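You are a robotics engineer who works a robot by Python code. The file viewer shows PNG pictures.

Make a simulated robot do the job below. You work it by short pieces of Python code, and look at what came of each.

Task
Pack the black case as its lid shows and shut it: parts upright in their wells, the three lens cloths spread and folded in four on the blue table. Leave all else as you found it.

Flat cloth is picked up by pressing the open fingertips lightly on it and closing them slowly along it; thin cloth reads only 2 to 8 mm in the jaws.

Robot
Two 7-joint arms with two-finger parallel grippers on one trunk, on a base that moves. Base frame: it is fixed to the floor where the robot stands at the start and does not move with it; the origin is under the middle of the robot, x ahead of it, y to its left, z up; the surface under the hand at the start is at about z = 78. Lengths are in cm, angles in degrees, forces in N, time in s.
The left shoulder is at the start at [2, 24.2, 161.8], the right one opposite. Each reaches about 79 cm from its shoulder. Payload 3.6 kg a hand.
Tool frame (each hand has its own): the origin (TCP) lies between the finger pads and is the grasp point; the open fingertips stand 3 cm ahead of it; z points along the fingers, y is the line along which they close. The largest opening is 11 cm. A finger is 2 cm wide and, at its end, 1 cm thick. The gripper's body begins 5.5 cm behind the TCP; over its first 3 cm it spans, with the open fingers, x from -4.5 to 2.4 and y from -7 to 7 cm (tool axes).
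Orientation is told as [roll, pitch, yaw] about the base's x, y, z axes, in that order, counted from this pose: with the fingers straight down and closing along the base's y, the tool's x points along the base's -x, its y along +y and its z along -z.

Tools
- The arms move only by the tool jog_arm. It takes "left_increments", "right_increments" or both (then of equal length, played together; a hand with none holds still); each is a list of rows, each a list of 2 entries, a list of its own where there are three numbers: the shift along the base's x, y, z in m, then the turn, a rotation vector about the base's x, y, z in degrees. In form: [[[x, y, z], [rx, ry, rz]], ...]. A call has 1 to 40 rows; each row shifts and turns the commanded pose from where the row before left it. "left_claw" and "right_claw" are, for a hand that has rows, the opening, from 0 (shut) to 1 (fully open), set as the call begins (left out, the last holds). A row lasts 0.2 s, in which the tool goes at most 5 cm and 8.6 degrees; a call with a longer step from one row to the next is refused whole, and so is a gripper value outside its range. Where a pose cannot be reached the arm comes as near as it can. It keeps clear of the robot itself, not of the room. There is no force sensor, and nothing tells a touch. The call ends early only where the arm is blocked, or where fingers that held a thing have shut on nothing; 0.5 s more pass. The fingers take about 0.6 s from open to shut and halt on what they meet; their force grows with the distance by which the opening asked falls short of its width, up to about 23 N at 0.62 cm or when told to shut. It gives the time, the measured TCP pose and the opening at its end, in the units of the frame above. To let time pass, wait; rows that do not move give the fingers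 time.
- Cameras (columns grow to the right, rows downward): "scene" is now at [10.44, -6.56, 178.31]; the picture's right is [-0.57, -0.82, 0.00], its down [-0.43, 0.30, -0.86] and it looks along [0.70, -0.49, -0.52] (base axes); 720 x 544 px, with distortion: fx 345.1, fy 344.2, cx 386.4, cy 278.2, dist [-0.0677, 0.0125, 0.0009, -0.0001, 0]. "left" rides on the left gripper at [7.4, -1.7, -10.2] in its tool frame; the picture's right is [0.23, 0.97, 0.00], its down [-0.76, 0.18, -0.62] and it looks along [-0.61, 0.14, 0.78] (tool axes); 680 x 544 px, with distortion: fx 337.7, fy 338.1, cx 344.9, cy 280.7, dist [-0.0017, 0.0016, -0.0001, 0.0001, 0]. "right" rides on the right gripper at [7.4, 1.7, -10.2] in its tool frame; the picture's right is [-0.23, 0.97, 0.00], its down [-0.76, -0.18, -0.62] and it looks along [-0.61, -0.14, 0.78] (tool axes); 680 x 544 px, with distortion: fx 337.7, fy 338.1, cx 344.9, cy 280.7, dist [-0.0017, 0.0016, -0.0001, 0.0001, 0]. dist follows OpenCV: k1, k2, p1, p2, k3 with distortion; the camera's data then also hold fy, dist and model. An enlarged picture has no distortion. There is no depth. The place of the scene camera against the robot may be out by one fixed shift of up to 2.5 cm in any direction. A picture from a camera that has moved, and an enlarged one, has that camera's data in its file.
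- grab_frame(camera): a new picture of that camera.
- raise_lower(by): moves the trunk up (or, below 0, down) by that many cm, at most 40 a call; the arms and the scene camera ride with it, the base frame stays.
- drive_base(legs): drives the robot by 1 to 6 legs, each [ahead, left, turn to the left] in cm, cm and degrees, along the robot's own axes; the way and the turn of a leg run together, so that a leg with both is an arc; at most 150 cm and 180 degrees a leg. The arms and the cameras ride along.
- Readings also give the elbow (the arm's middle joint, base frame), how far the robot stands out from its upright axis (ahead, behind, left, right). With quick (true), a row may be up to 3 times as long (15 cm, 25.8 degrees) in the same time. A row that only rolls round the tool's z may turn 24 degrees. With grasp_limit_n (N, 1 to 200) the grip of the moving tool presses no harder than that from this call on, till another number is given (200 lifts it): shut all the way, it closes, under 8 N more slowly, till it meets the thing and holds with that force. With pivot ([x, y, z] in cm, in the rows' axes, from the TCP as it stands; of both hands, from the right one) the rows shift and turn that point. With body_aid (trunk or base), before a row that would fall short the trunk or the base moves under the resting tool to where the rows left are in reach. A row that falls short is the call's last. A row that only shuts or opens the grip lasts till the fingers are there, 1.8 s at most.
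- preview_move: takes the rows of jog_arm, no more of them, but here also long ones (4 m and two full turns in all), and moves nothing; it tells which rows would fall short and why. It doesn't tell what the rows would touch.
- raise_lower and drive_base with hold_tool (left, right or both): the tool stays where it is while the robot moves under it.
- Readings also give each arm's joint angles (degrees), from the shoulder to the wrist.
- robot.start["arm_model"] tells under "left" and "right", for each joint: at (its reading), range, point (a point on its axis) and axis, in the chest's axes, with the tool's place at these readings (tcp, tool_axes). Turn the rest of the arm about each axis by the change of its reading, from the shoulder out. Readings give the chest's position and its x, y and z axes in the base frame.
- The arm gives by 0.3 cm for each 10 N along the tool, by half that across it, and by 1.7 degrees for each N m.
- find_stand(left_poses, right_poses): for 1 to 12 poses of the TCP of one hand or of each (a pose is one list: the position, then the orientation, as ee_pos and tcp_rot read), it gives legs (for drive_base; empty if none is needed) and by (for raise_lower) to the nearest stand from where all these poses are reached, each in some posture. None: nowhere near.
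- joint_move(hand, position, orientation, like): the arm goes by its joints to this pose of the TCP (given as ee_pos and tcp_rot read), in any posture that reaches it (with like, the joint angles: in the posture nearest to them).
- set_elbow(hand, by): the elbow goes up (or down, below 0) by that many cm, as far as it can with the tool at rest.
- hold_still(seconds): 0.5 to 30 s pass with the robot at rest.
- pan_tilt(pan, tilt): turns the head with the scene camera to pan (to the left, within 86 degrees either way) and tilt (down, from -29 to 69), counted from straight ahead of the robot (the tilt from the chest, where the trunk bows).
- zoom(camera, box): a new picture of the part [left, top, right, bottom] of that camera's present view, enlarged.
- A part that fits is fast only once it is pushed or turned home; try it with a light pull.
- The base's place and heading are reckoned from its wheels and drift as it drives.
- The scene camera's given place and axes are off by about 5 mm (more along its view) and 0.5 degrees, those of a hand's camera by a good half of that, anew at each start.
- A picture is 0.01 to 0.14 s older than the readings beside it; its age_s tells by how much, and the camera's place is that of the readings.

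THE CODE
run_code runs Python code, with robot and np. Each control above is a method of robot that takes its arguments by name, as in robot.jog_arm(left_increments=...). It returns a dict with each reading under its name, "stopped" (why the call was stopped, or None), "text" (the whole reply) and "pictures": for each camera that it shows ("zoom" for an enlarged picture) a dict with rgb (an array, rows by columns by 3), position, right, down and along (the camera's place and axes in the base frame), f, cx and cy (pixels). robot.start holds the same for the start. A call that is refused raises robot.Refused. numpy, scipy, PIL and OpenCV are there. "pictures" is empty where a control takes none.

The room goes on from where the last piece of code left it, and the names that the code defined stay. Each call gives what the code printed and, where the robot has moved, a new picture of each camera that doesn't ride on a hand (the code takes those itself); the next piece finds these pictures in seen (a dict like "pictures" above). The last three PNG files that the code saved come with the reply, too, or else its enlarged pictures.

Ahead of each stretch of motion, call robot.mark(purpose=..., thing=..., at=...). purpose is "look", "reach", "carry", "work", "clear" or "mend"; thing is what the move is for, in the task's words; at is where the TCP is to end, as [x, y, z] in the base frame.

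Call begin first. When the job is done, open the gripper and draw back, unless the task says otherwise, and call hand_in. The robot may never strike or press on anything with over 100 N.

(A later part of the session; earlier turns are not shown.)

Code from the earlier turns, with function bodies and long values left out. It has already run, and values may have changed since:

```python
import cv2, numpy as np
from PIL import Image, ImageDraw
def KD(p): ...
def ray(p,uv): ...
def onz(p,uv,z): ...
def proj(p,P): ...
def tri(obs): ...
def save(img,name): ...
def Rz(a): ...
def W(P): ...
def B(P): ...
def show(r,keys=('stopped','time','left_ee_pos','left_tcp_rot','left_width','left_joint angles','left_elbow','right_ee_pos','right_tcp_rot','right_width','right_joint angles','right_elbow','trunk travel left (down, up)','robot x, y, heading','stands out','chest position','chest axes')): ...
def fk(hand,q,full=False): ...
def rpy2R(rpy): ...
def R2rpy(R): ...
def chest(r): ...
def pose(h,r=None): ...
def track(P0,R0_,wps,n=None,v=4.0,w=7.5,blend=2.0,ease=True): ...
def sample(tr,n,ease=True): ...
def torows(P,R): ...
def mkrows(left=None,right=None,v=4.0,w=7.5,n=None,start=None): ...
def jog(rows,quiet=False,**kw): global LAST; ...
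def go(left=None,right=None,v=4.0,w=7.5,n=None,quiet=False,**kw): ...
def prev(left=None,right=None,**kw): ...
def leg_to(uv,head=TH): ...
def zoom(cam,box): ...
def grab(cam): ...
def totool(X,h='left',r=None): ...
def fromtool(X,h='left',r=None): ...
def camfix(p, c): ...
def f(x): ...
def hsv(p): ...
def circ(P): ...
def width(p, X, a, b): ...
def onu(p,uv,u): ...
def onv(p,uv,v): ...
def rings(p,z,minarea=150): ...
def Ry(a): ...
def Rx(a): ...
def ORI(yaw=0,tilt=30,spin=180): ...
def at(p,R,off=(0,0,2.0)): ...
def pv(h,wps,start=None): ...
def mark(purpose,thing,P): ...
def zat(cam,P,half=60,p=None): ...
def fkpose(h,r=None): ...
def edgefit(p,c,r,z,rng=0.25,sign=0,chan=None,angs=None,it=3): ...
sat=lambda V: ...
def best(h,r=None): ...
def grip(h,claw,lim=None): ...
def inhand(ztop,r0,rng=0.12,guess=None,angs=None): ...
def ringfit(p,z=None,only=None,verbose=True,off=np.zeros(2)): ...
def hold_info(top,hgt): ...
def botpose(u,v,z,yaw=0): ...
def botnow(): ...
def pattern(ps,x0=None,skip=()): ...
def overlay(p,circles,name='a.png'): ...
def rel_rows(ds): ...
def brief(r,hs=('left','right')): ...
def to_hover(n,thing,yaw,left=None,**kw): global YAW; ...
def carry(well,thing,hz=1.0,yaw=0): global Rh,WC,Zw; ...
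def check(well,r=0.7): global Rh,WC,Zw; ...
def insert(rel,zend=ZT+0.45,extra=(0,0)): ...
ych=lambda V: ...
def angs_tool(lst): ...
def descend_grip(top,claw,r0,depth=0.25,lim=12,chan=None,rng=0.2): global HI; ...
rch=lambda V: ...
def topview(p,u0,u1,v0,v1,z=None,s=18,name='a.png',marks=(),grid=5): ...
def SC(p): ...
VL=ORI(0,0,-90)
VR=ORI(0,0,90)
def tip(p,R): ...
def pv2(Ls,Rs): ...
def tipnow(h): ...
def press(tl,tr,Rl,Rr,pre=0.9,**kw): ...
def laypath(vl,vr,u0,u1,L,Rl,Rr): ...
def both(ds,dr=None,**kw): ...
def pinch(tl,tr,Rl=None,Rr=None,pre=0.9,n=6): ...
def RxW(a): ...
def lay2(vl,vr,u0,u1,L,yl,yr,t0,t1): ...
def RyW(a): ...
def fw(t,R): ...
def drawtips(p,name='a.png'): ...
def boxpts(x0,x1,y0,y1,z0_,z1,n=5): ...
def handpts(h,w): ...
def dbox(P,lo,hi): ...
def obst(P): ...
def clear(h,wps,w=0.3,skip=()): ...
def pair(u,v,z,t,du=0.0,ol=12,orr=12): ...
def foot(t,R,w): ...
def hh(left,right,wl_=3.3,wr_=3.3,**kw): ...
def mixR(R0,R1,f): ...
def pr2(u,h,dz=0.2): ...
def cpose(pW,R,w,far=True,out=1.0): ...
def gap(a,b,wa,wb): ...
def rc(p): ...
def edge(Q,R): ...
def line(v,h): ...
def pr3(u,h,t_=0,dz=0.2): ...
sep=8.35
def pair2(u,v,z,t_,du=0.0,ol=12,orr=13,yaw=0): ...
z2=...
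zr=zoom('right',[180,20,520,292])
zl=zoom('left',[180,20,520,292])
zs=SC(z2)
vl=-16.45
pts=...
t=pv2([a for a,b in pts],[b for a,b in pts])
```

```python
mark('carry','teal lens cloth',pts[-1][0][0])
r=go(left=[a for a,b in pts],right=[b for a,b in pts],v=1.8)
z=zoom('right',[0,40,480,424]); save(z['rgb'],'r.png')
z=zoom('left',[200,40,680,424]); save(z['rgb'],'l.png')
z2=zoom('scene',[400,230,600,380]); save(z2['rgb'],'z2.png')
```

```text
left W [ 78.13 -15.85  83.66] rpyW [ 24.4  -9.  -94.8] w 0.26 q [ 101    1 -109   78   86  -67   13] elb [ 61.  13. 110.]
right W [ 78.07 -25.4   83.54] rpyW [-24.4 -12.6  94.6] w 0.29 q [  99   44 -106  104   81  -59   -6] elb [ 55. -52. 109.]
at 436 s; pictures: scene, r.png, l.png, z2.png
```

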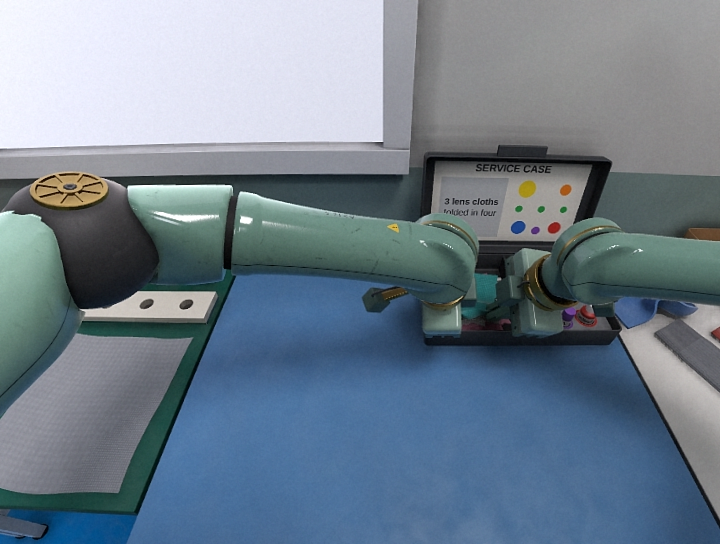

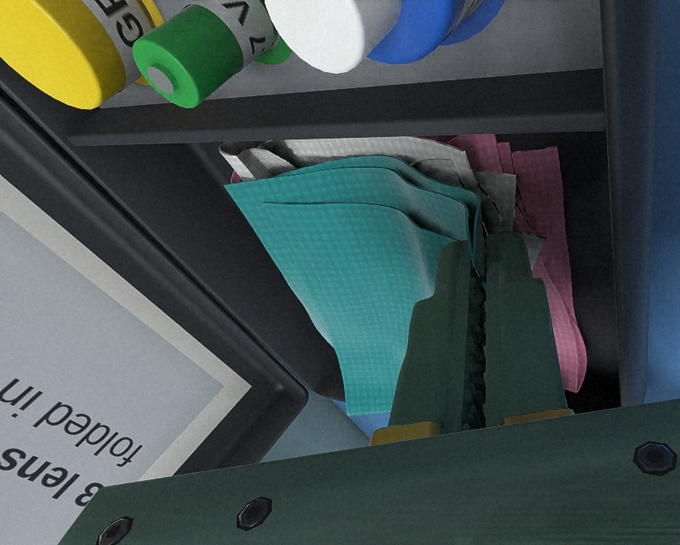

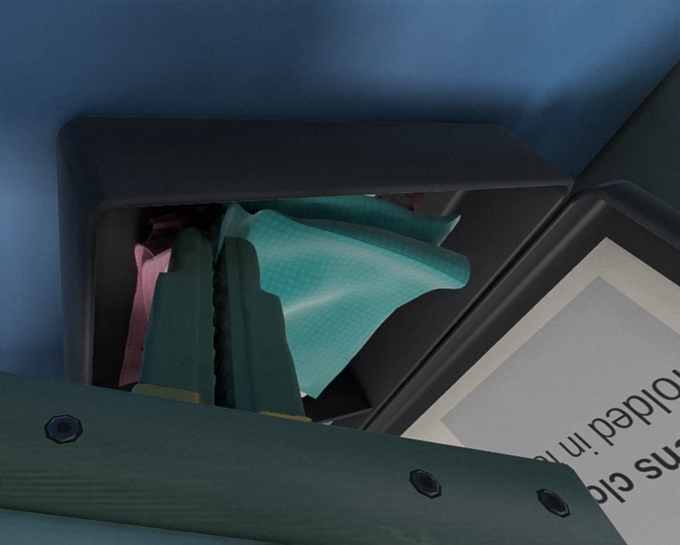

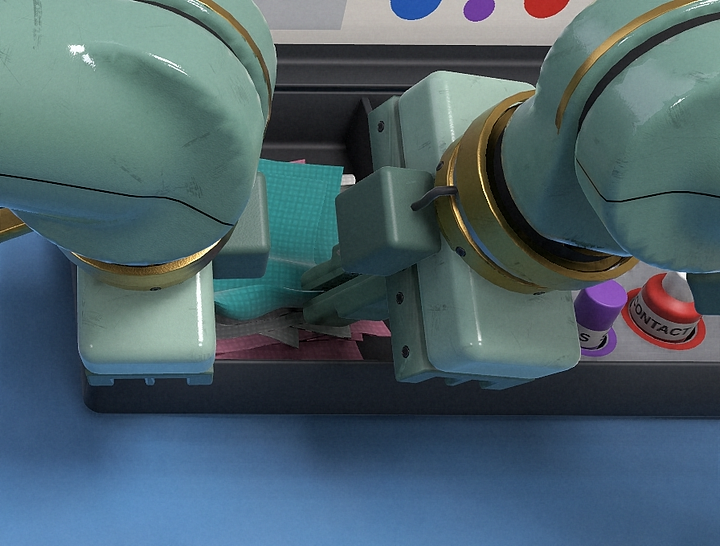

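```python
pts=[pair2(u,vl,z,t_,ol=10,orr=13,yaw=-1) for u,z,t_ in [(79.2,81.3,24),(78.9,82.6,22),(78.9,85.3,18)]]
wl=[a for a,b in pts]+[tip((78.5,-13,88),fw(15,RxW(-12)@VL))]
wr=[b for a,b in pts]+[tip((80,-27,90),fw(18,RxW(13)@VR))]
mark('clear','teal lens cloth',wl[-1][0])
r=go(left=wl,right=wr,v=1.7,left_claw=0.2,right_claw=0.2)
z=zoom('right',[0,0,520,416]); save(z['rgb'],'r.png')
z=zoom('left',[160,40,680,456]); save(z['rgb'],'l.png')
z2=zoom('scene',[400,230,600,380]); save(z2['rgb'],'z2.png')
```

```text
left W [ 77.81 -12.34  90.94] rpyW [ 15.4 -11.2 -93.2] w 2.16 q [ 108    9 -103   82  106  -75    5] elb [ 61.  18. 114.]
right W [ 79.19 -27.68  92.79] rpyW [-18.6 -12.2  93.6] w 2.18 q [ 110   46 -104  100  106  -71  -16] elb [ 54. -53. 115.]
at 438 s; pictures: scene, r.png, l.png, z2.png
```

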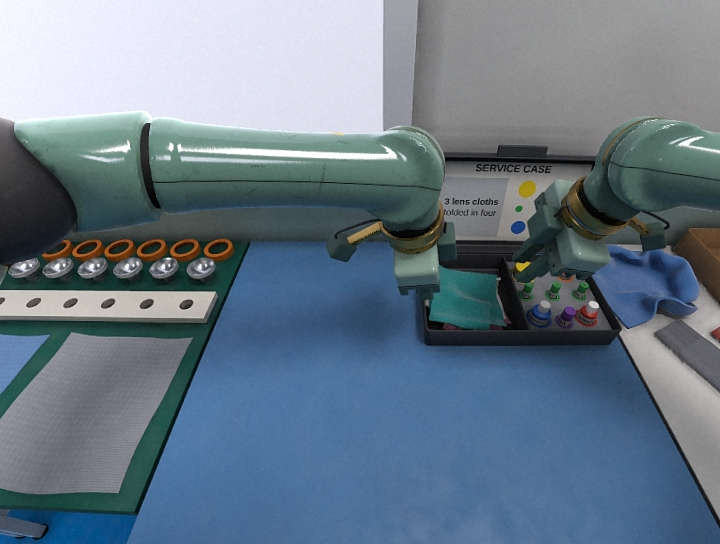

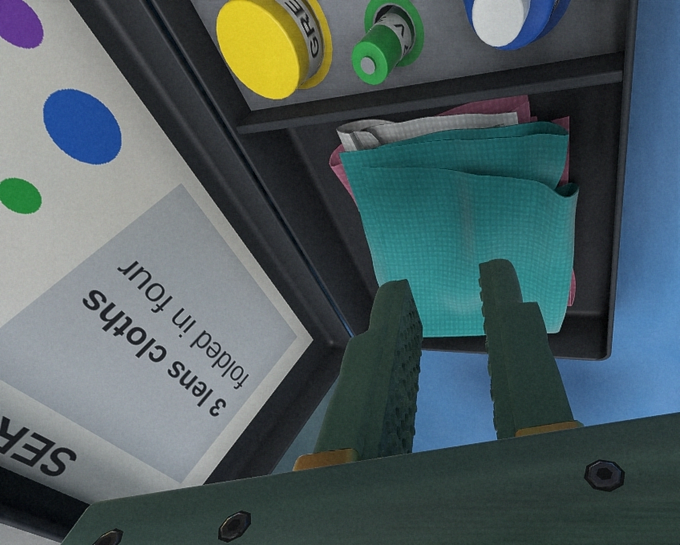

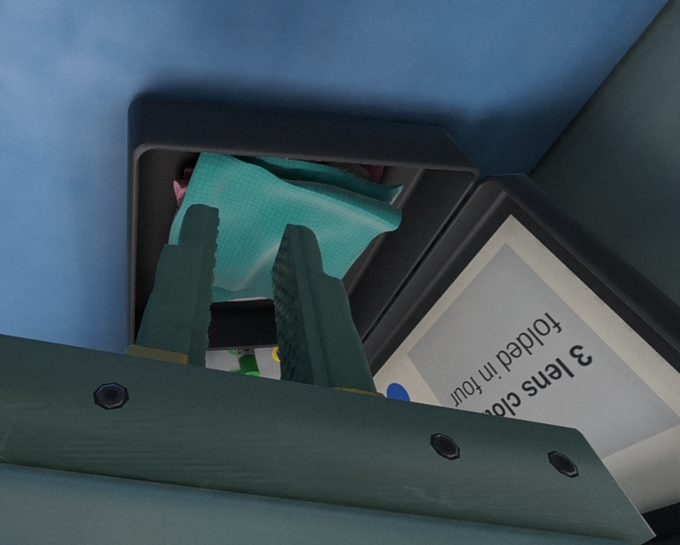

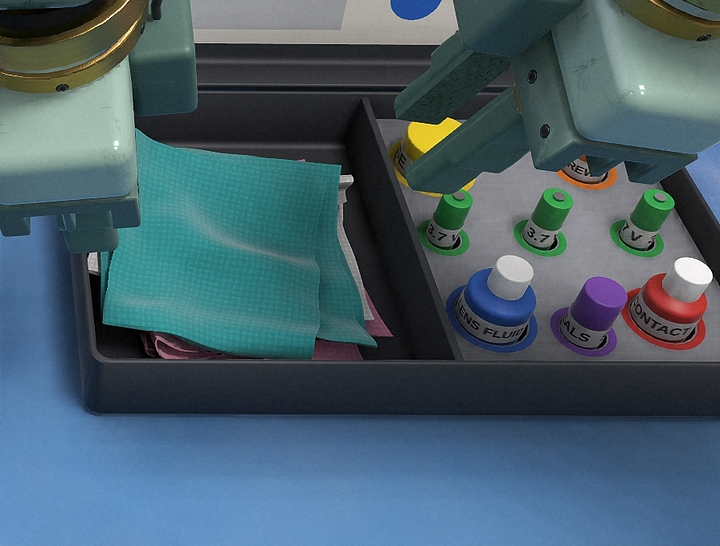

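```python
z=zoom('right',[230,50,470,242]); save(z['rgb'],'r.png')
z=zoom('scene',[470,130,580,190]); save(z['rgb'],'tab.png'); ztab=SC(z)
z=zoom('scene',[470,305,580,365]); save(z['rgb'],'front.png'); zfr=SC(z)
```

```text
at 438 s; pictures: r.png, tab.png, front.png
```

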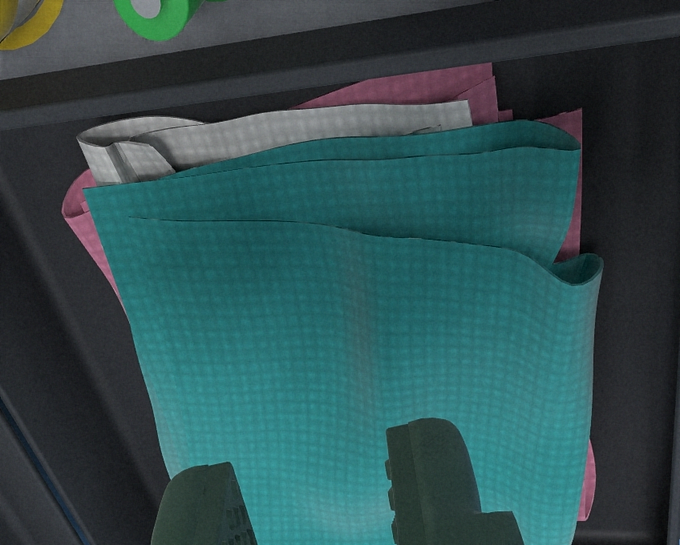

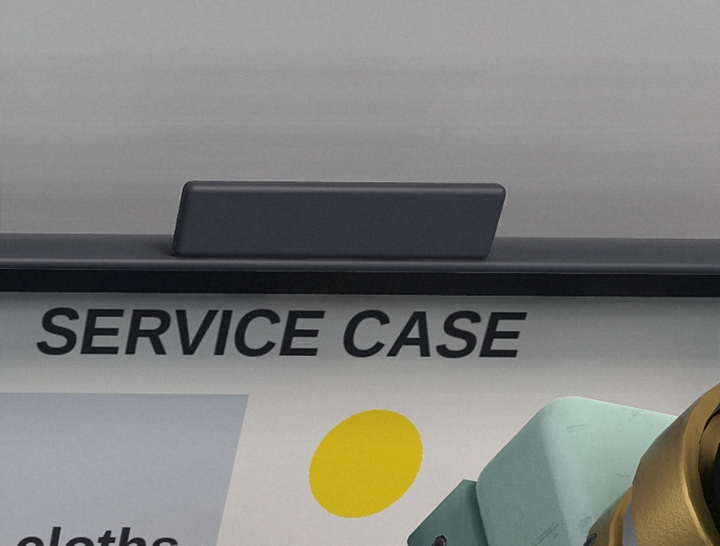

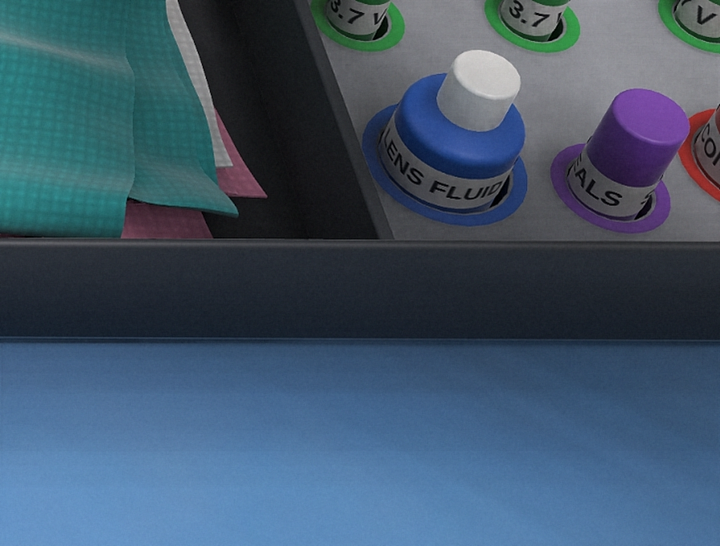

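```python
wl=[tip((76,-6,89.5),fw(15,RxW(-10)@VL)),tip((69,5,91),fw(15,RxW(-8)@VL))]
wr=[tip((85.5,-28,97),fw(26,RxW(6)@VR)),tip((92.5,-28.9,103.8),fw(33,VR))]
clear('right',[pose('right')]+wr,w=3.4)
t=prev(left=wl,right=wr,v=3.2)
pv2(None,wr+[tip((96.5,-28.9,99.8),fw(33,VR))])
if 'every row' in t:
    mark('reach','lid of the black case',B((95,-28.9,102.5)))
    r=go(left=wl,right=wr,v=3.2,right_claw=0.32)
    pr=grab('right'); save(pr['rgb'],'r.png')
    z2=zoom('scene',[410,110,630,360]); save(z2['rgb'],'z2.png')
```

```text
right {}
every row is in reach
every row is in reach
left W [68.24  5.41 93.79] rpyW [ 15.2  -7.9 -92.1] w 2.16 q [ 118   43 -108  123  105  -79   13] elb [ 54.  35. 118.]
right W [ 90.83 -28.92 106.33] rpyW [-33.    0.5  90.1] w 3.48 q [ 121   31 -102   75  106  -82  -20] elb [ 57. -46. 120.]
at 440 s; pictures: scene, r.png, z2.png
```

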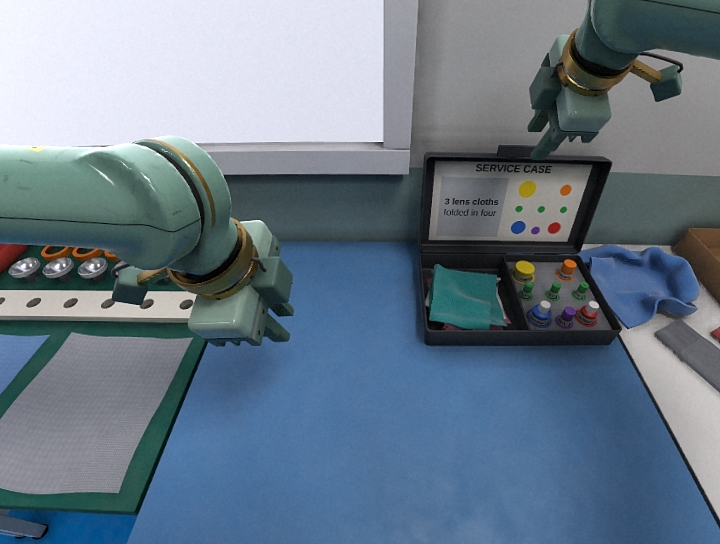

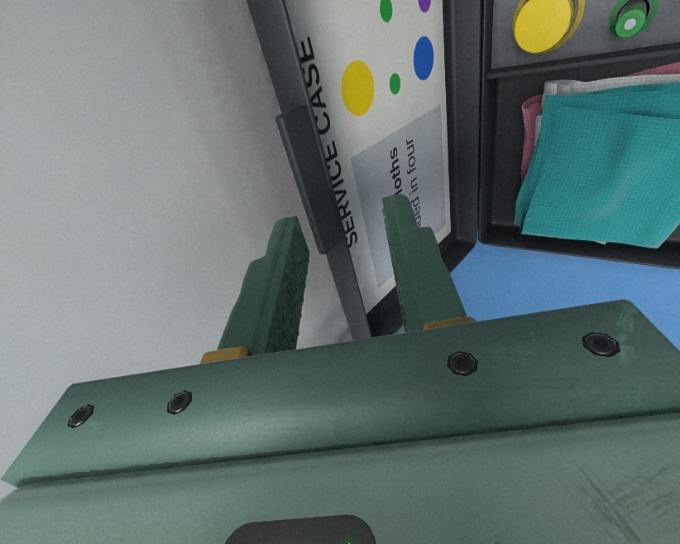

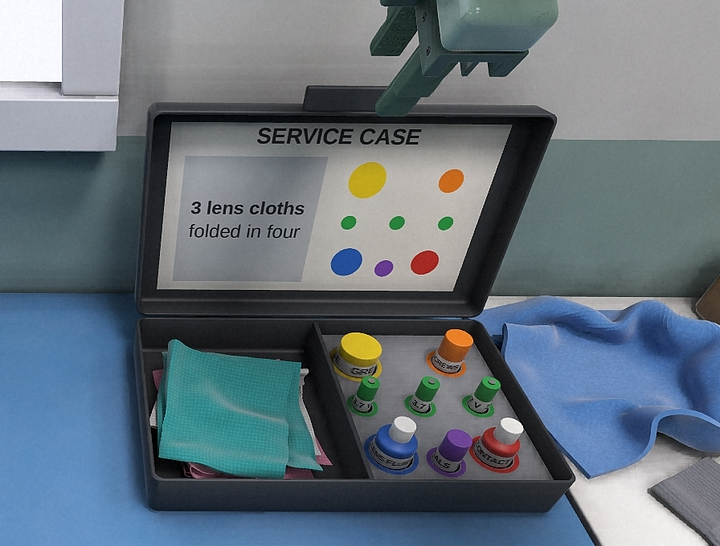

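```python
zr=zoom('right',[220,80,440,256]); save(zr['rgb'],'r.png')
zt=zoom('scene',[480,130,570,180]); save(zt['rgb'],'tab.png'); zt=SC(zt)
zh=zoom('right',[400,160,560,288]); save(zh['rgb'],'h.png')
```

```text
at 440 s; pictures: r.png, tab.png, h.png
```

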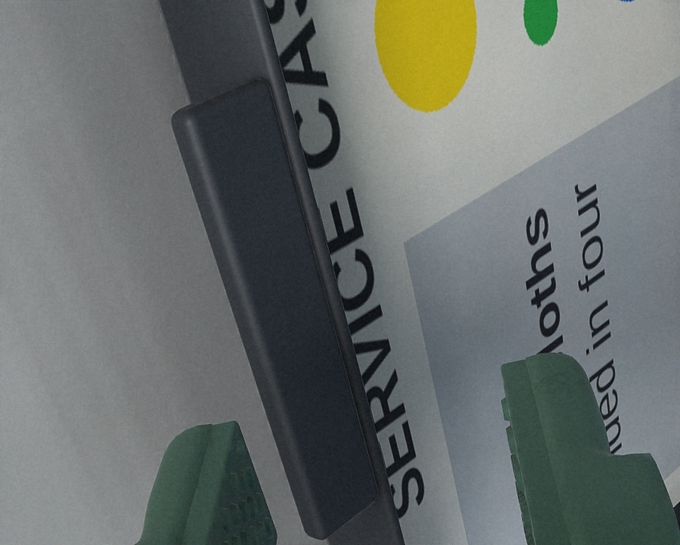

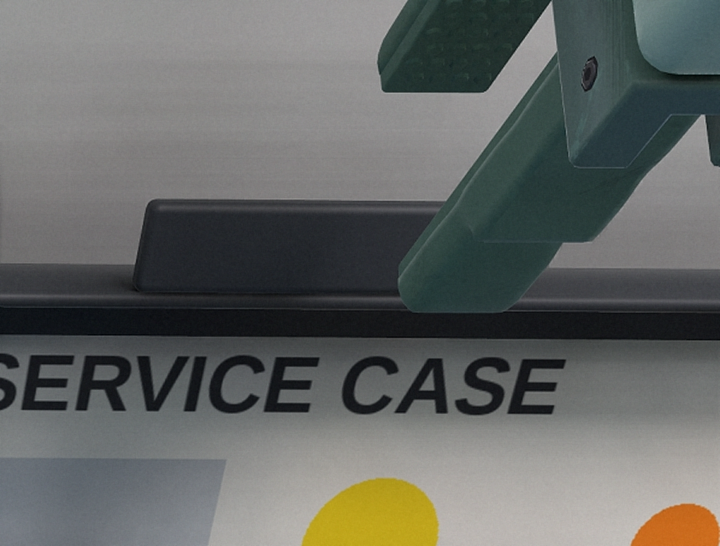

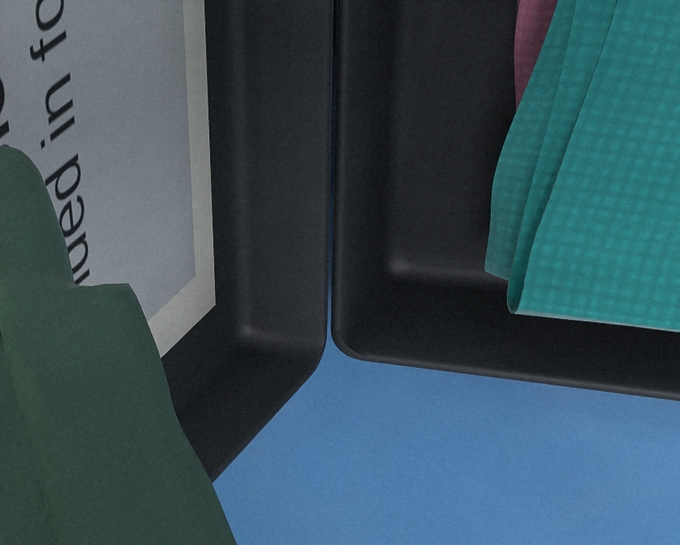

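```python
for n_,obs in [('top-left',[(zt,(150,203)),(zr,(322,538))]),('top-right',[(ztab,(503,186)),(zr,(185,112))]),('base-left',[(zt,(135,290)),(zr,(378,497))]),('base-right',[(ztab,(490,257)),(zr,(268,80))])]:
    X,res=tri(obs);print(n_,np.round(W(X),2),np.round(res,2))
zs=SC(z2)
X,res=tri([(zs,(137,318)),(zh,(330,350))]);print('hinge left',np.round(W(X),2),res)
for q in[(330,50),(330,330)]: print(np.round(W(onz(zh,q,81.8)),2))
def hitv(p,q,v):
    d=W(ray(p,q)[0]);o=W(p['position']);return o+d*(v-o[1])/d[1]
for q in [(173,118),(192,108),(268,78),(272,82)]: print(q,np.round(hitv(zr,q,-32.7),2))
for q in [(308,537),(325,538),(378,497)]: print(q,np.round(hitv(zr,q,-24.9),2))
print(np.round(W(pr['position']),2))
def hitz(p,q,z): return W(onz(p,q,z))
print('rim',np.round(hitz(zr,(287,100),99.6),2),'back',np.round(hitz(zr,(175,50),99.15),2))
```

```text
top-left [ 96.6  -25.11 101.71] [0.16 0.16]
top-right [ 96.68 -33.08 101.69] [0.19 0.19]
base-left [ 96.26 -25.11 100.06] [0.11 0.11]
base-right [ 96.15 -33.09 100.15] [0.13 0.13]
hinge left [ 93.   -13.64  81.91] [0.08 0.08]
[ 93.09 -21.77  81.8 ]
[ 92.98 -14.25  81.8 ]
(173, 118) [ 98.65 -32.7   99.85]
(192, 108) [ 98.67 -32.7   99.31]
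(268, 78) [ 98.11 -32.7   97.73]
(272, 82) [ 97.74 -32.7   98.07]
(308, 537) [ 97.16 -24.9  101.33]
(325, 538) [ 96.77 -24.9  101.26]
(378, 497) [ 96.49 -24.9   99.66]
[ 83.84 -36.17 114.07]
rim [ 96.19 -32.74  99.6 ] back [ 98.79 -33.62  99.15]
at 440 s; pictures: none, as the robot has not moved
```

```python
HG=np.array([93.0,81.85]);VC=-29.0
def lidpt(th,a,n):
    r=np.radians(th);return HG+a*np.array([-np.cos(r),np.sin(r)])+n*np.array([np.sin(r),np.cos(r)])
def dc(t_):
    r=np.radians(t_);return np.array([np.sin(r),-np.cos(r)]),np.array([np.cos(r),np.sin(r)])
def forkfar(th,t_,w,delta=1.6,play=0.0):
    d,c=dc(t_);T=lidpt(th,20.15,0.55)+delta*d+(play-w/2)*c
    return tip((T[0],VC,T[1]),fw(t_,VR))
w_=3.5
wr=[forkfar(100,33,w_,-1.4,0.7),forkfar(100,33,w_,0.6,0.6),forkfar(100,33,w_,1.6,0.4),forkfar(97,33.5,w_),forkfar(93,34,w_)]
t=prev(right=wr,v=1.3)
zb0=SC(zoom('scene',[410,230,630,360]))
if 'every row' in t:
    mark('work','lid of the black case',wr[-1][0])
    r=go(right=wr,v=1.3)
    z=zoom('right',[220,100,460,292]); save(z['rgb'],'r.png')
    zb=SC(zoom('scene',[410,230,630,360]))
    save(np.vstack([zb0['rgb'],zb['rgb']]),'z2.png')
    print(tipnow('right'),W(wr[-1][0]))
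```

```text
every row is in reach
right W [ 92.38 -29.01 102.19] rpyW [-34.   -0.1  90. ] w 3.51 q [ 117   30 -103   73  100  -75  -22] elb [ 58. -46. 118.]
[ 94.04 -28.99  99.75] [ 92.37 -29.   102.13]
at 442 s; pictures: scene, r.png, z2.png
```

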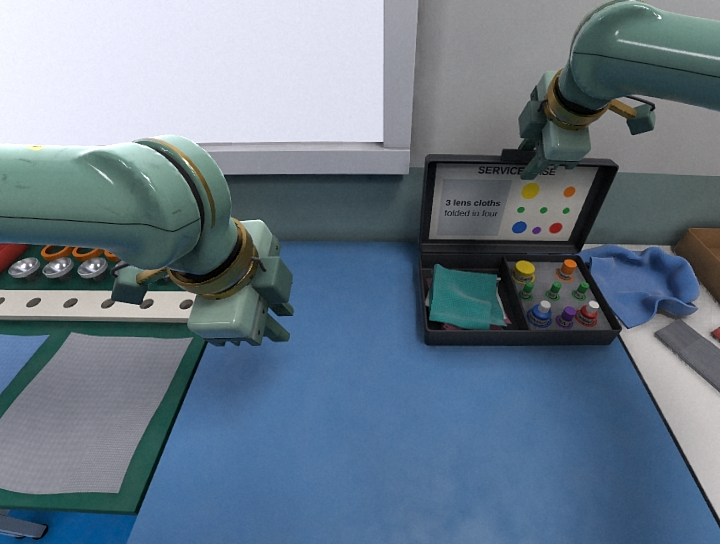

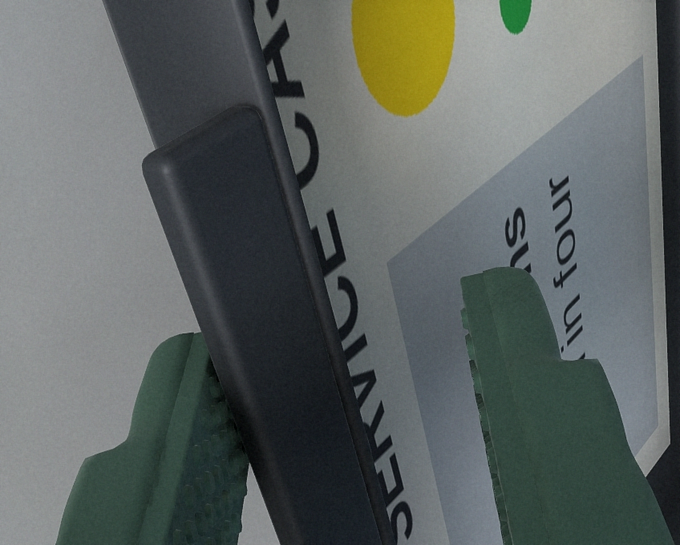

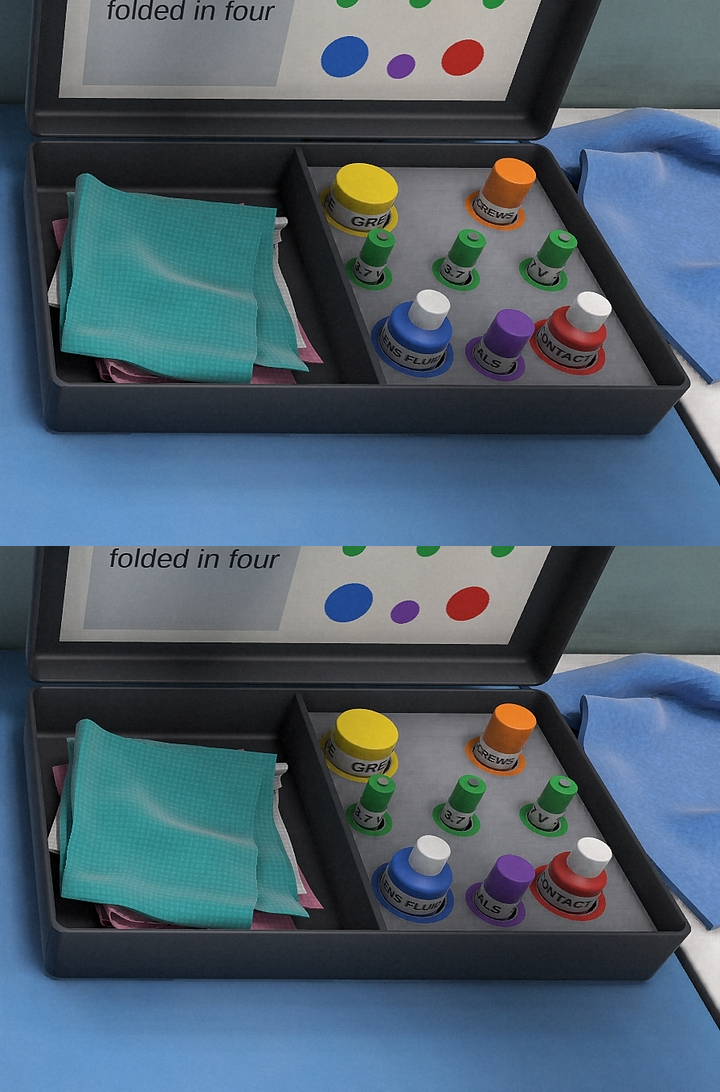

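```python
w_=2.7
wr=[forkfar(th,t_,w_,dl) for th,t_,dl in [(86,35,1.55),(78,36,1.5),(70,37,1.45),(62,38.5,1.4),(55,40,1.35),(50,41,1.35)]]
t=prev(right=wr,v=2.0)
if 'every row' in t:
    mark('work','lid of the black case',wr[-1][0])
    r=go(right=wr,v=2.0,right_claw=w_/11)
    z=zoom('right',[220,100,460,292]); save(z['rgb'],'r.png')
    zb=SC(zoom('scene',[400,150,660,360]));save(zb['rgb'],'z2.png')
    print(tipnow('right'))
```

```text
every row is in reach
right W [ 78.36 -29.03  98.03] rpyW [-41.1  -0.2  90. ] w 2.7 q [ 120   48 -110  119   78  -79   13] elb [ 52. -54. 118.]
[ 80.32 -29.02  95.81]
at 444 s; pictures: scene, r.png, z2.png
```

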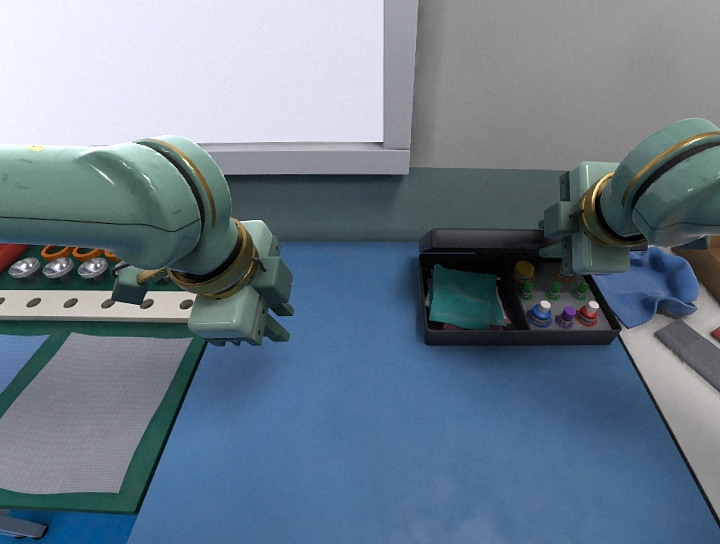

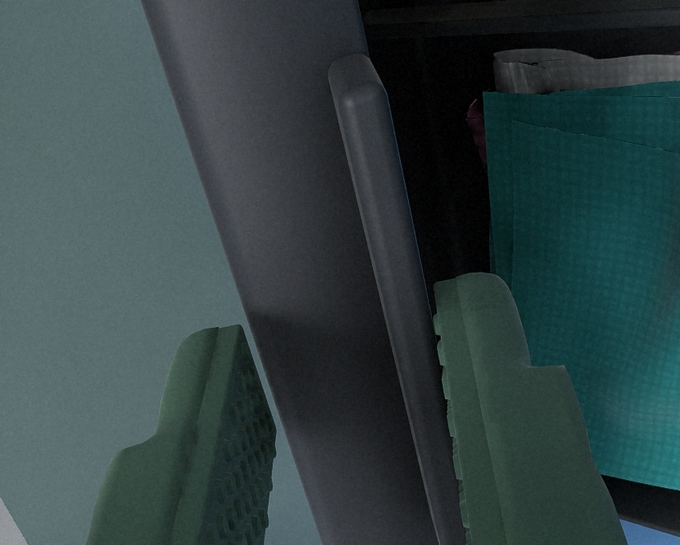

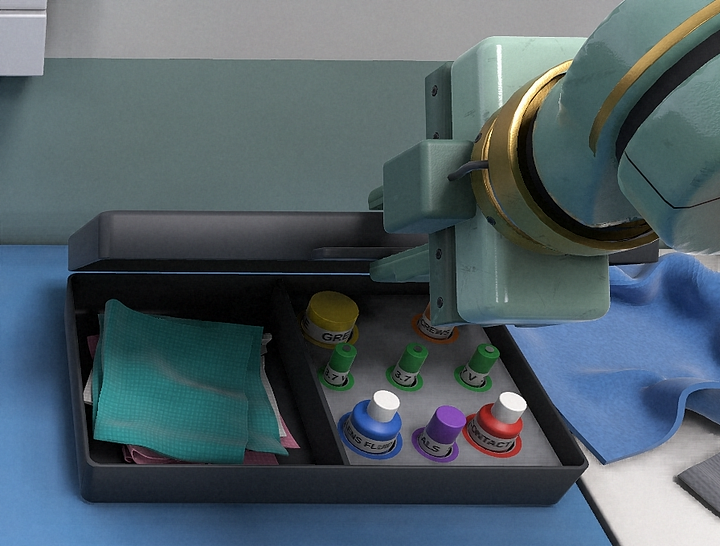

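```python
def forknear(th,t_,w,delta=1.3,drop=0.0):
    d,c=dc(t_);T=lidpt(th,20.15,0.15)+delta*d+(w/2-drop)*c
    return tip((T[0],VC,T[1]),fw(t_,VR))
w_=5.0
wr=[forknear(th,t_,w_,dl) for th,t_,dl in [(37,45,1.35),(29,48,1.35),(21,51,1.35),(13,53,1.3),(6,54.5,1.3),(2,55,1.25),(-0.7,55,1.2)]]
t=prev(right=wr,v=1.8)
if 'every row' in t:
    mark('work','lid of the black case',wr[-1][0])
    r=go(right=wr,v=1.8,right_claw=w_/11)
    z=zoom('right',[200,80,480,304]); save(z['rgb'],'r.png')
    zb=SC(zoom('scene',[400,230,660,400]));save(zb['rgb'],'z2.png')
    pl=grab('left');save(pl['rgb'],'l.png')
    print(tipnow('right'))
```

```text
every row is in reach
right W [ 72.76 -28.96  84.93] rpyW [-55.1   0.   90.3] w 5.1 q [  96   50 -118  129   32  -87   42] elb [ 52. -55. 108.]
[ 75.19 -28.92  83.27]
at 447 s; pictures: scene, r.png, z2.png, l.png
```

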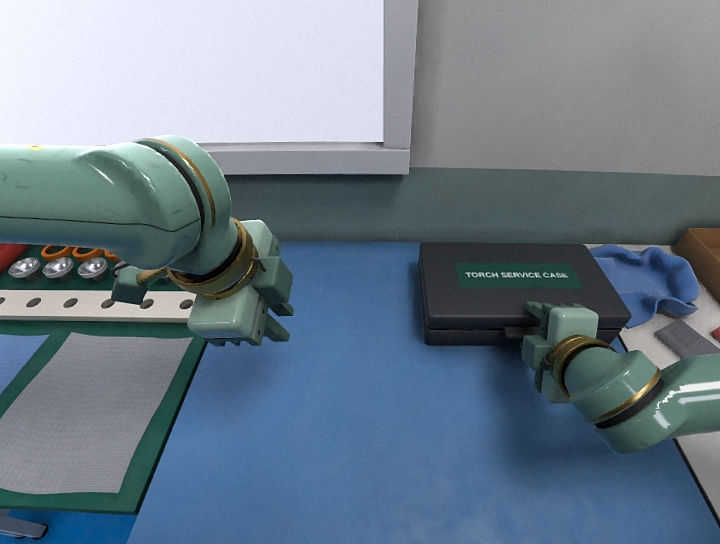

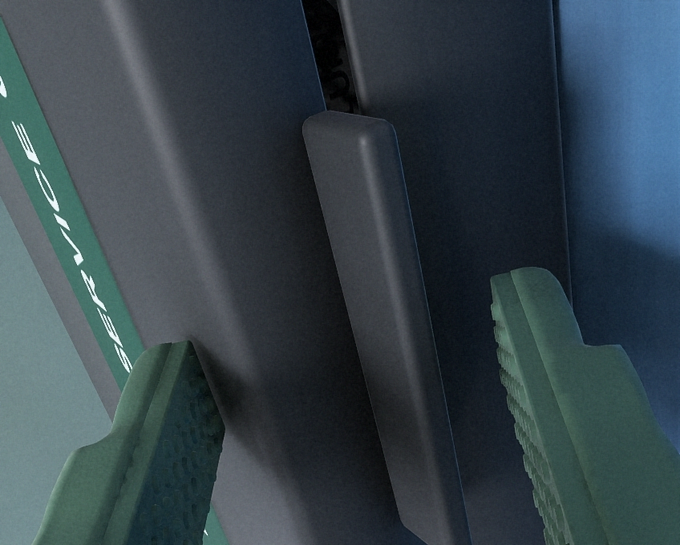

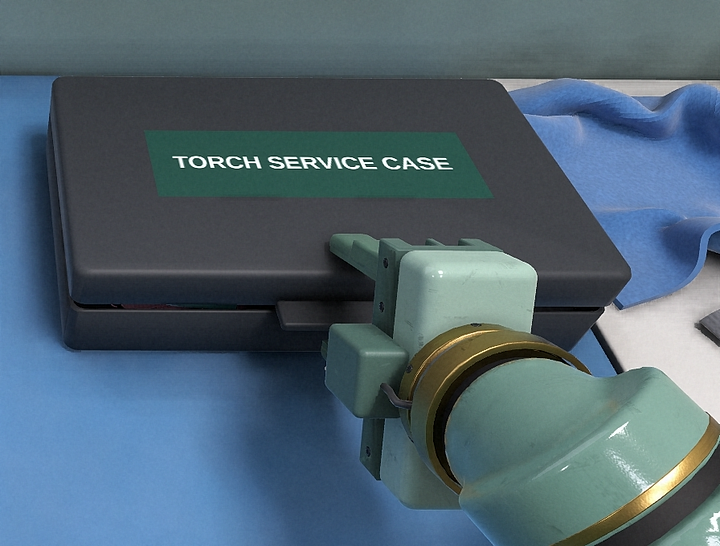

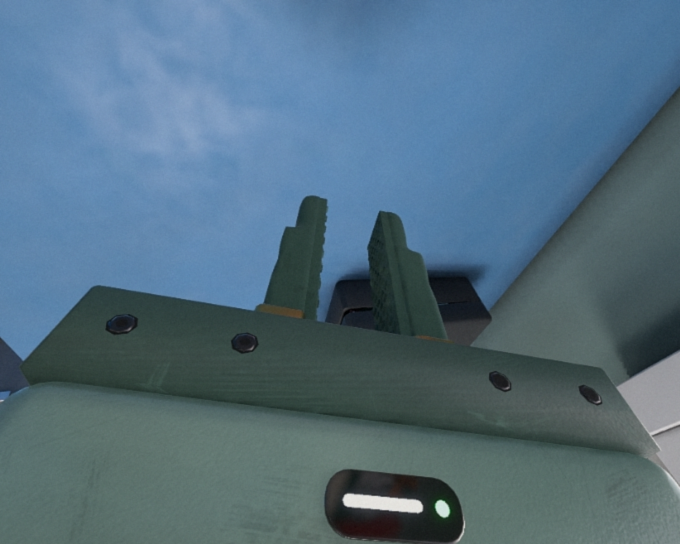

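```python
mark('work','lid of the black case',pose('right')[0]+[0,0,-1.4])
r=jog({'right_increments':rel_rows([[0,0,-0.35],[0,0,-0.4],[0,0,-0.35],[0,0,-0.3],[0,0,0]])},grasp_limit_n=200)
print(tipnow('right'),r['stopped'])
z=zoom('right',[200,80,480,304]); save(z['rgb'],'r.png')
zb=SC(zoom('scene',[400,230,660,400]));save(zb['rgb'],'z2.png')
```

```text
right W [ 72.78 -28.95  84.17] rpyW [-57.1  -0.1  90.2] w 5.36 q [  94   49 -120  127   28  -88   44] elb [ 52. -55. 107.]
[ 75.25 -28.94  82.54] None
at 449 s; pictures: scene, r.png, z2.png
```

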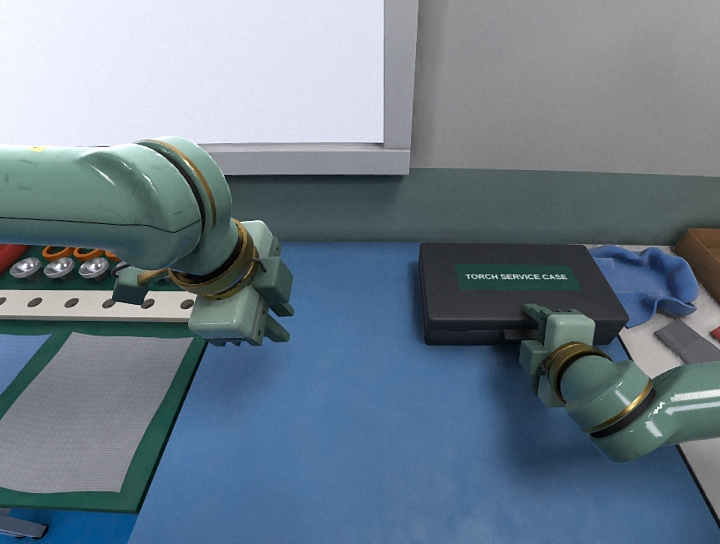

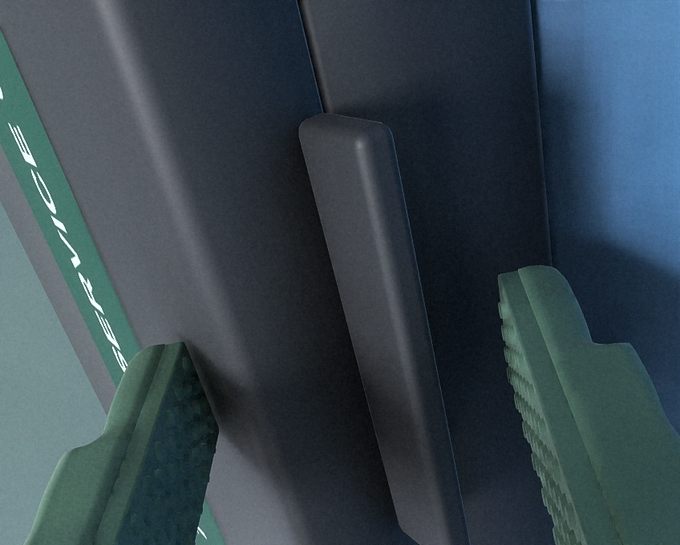

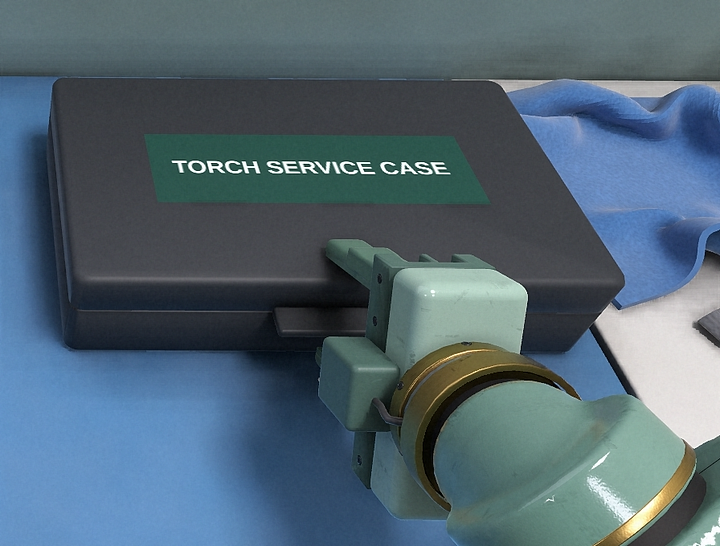

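```python
mark('work','lid of the black case',pose('right')[0]+[0,0,0.7])
r=jog({'right_increments':rel_rows([[0,0,0.6],[0,0,0.7]])})
print(tipnow('right'),r['stopped'])
z=zoom('right',[200,80,480,304]); save(z['rgb'],'r.png')
zb=SC(zoom('scene',[400,230,660,400]));save(zb['rgb'],'z2.png')
print(np.round(W(fromtool([[0,2.5,3],[0,-2.5,3]],'right')),2))
```

```text
right W [ 72.8  -28.95  84.65] rpyW [-55.1  -0.1  90.2] w 5.04 q [  96   49 -119  128   31  -87   42] elb [ 52. -55. 108.]
[ 75.26 -28.93  83.  ] None
[[ 73.83 -28.94  80.88]
 [ 76.69 -28.93  84.98]]
at 449 s; pictures: scene, r.png, z2.png
```

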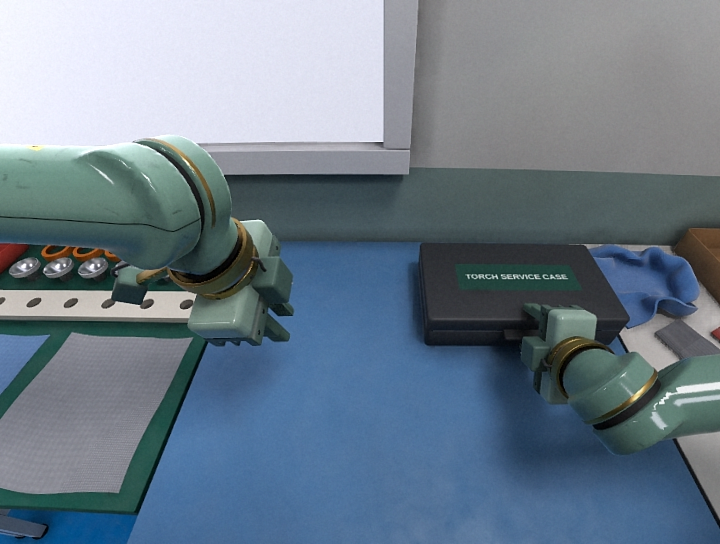

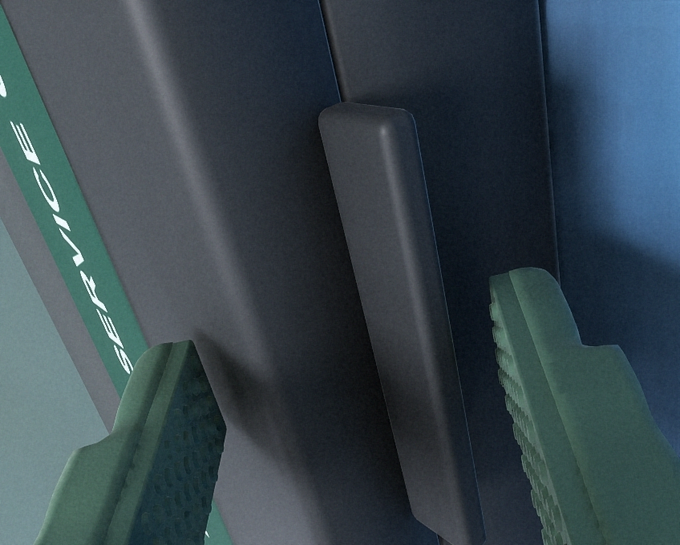

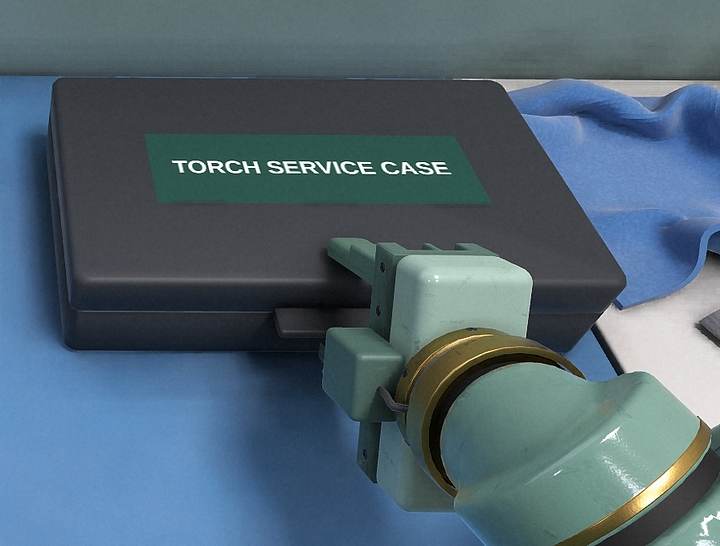

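```python
zr=zoom('right',[200,80,520,336]); save(zr['rgb'],'r.png')
def hitu(p,q,u):
    d=W(ray(p,q)[0]);o=W(p['position']);return o+d*(u-o[0])/d[0]
print(np.round(W(z['position']),2))
for q in[(415,118),(448,320),(483,535)]:
    print(q,np.round(hitu(z,q,72.85),2),np.round(hitv(z,q,-33.1),2),np.round(hitv(z,q,-25.1),2))
print(np.round(W(onz(zb,(283,337),82.1)),2),np.round(W(onz(zb,(275,309),82.5)),2))
im=Image.fromarray(zr['rgb']);d=ImageDraw.Draw(im)
for (u,z_) in[(72.85,82.0),(72.85,82.5)]:
    uv=proj(zr,B(np.array([[u,-33.1,z_],[u,-25.1,z_]])));d.line([tuple(q) for q in uv],fill=(255,255,0))
for s_ in(1,-1):
    uv=proj(zr,fromtool([[1,s_*2.52,3],[1,s_*2.52,0]],'right'));d.line([tuple(q) for q in uv],fill=(255,0,0))
im.save('r.png')
```

```text
[ 63.45 -36.3   89.13]
(415, 118) [ 72.85 -33.2   82.39] [ 73.17 -33.1   82.16] [ 97.42 -25.1   64.77]
(448, 320) [ 72.85 -30.19  82.43] [ 68.37 -33.1   85.62] [ 80.67 -25.1   76.85]
(483, 535) [ 72.85 -25.62  82.48] [ 66.27 -33.1   87.14] [ 73.31 -25.1   82.16]
[ 73.37 -25.59  82.1 ] [ 75.01 -25.42  82.5 ]
at 449 s; pictures: r.png
```

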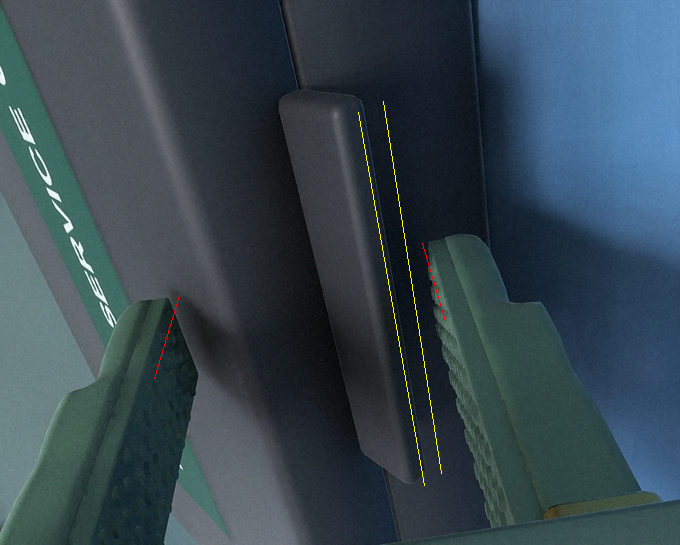

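```python
mark('work','lid of the black case',pose('right')[0]+[0,0,1.05])
r=jog({'right_increments':rel_rows([[0,0,0.6],[0,0,0.3],[0,0,0.15]])})
print(tipnow('right'),r['stopped'])
z=zoom('right',[200,80,480,304]); save(z['rgb'],'r.png')
zb=SC(zoom('scene',[400,230,660,400]));save(zb['rgb'],'z2.png')
```

```text
right W [ 72.78 -28.99  85.52] rpyW [-54.9   0.   90.2] w 5.15 q [  97   50 -118  129   33  -88   41] elb [ 52. -55. 108.]
[ 75.2  -28.98  83.82] None
at 450 s; pictures: scene, r.png, z2.png
```

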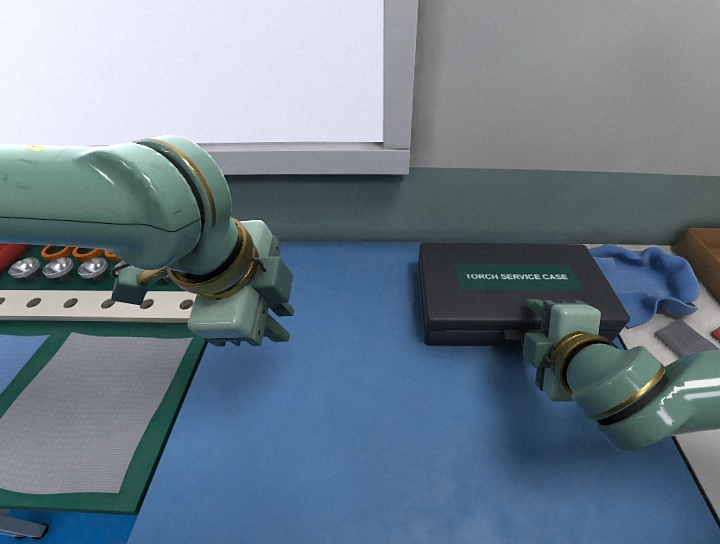

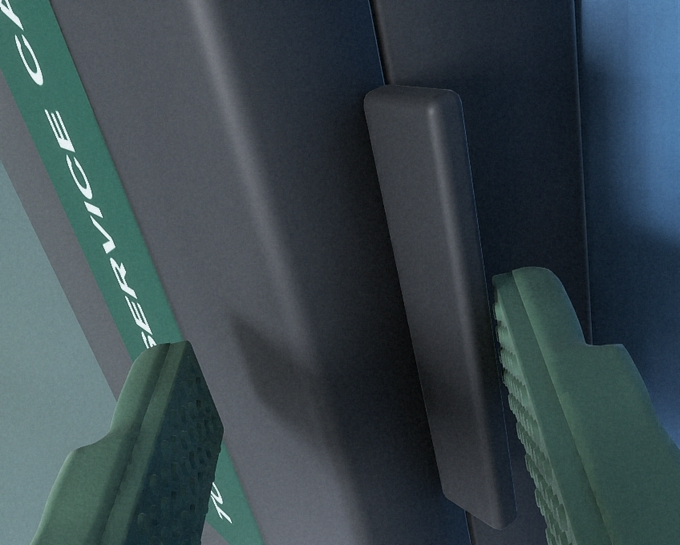

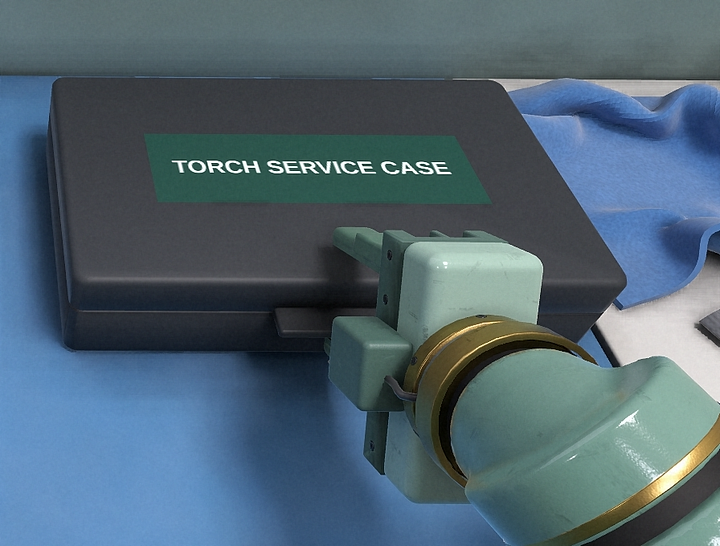

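```python
mark('clear','black case',B((62,-31,97)))
R_=fw(55,VR)
r=go(right=[tip((74.8,-29,83.7),R_),tip((72.5,-29,85.1),R_),tip((70,-29.2,87.3),fw(52,VR))],v=2.0,quiet=True)
wr=[tip((66.5,-31,93),fw(38,VR)),tip((64,-34,96),fw(22,VR))]
wl=[tip((66.5,9,93),fw(15,RxW(-8)@VL)),tip((64.5,12,95.5),fw(15,RxW(-8)@VL))]
t=prev(left=wl,right=wr,v=3)
if 'every row' in t:
    r=go(left=wl,right=wr,v=3,left_claw=1,right_claw=1)
zb=SC(zoom('scene',[400,230,660,400]));save(zb['rgb'],'z2.png')
im0=robot.start['pictures']['scene']['rgb'];save(im0,'start.png')
```

```text
right hand would fall short: row 2, 3 (row 2: joint 4 at its end (1 is at the shoulder); short by 3.0 cm and 6.0 degrees; another posture of the arm reaches the last pose; with body_aid the robot looks for a place from which the rows are in reach)
at 452 s; pictures: scene, z2.png, start.png
```

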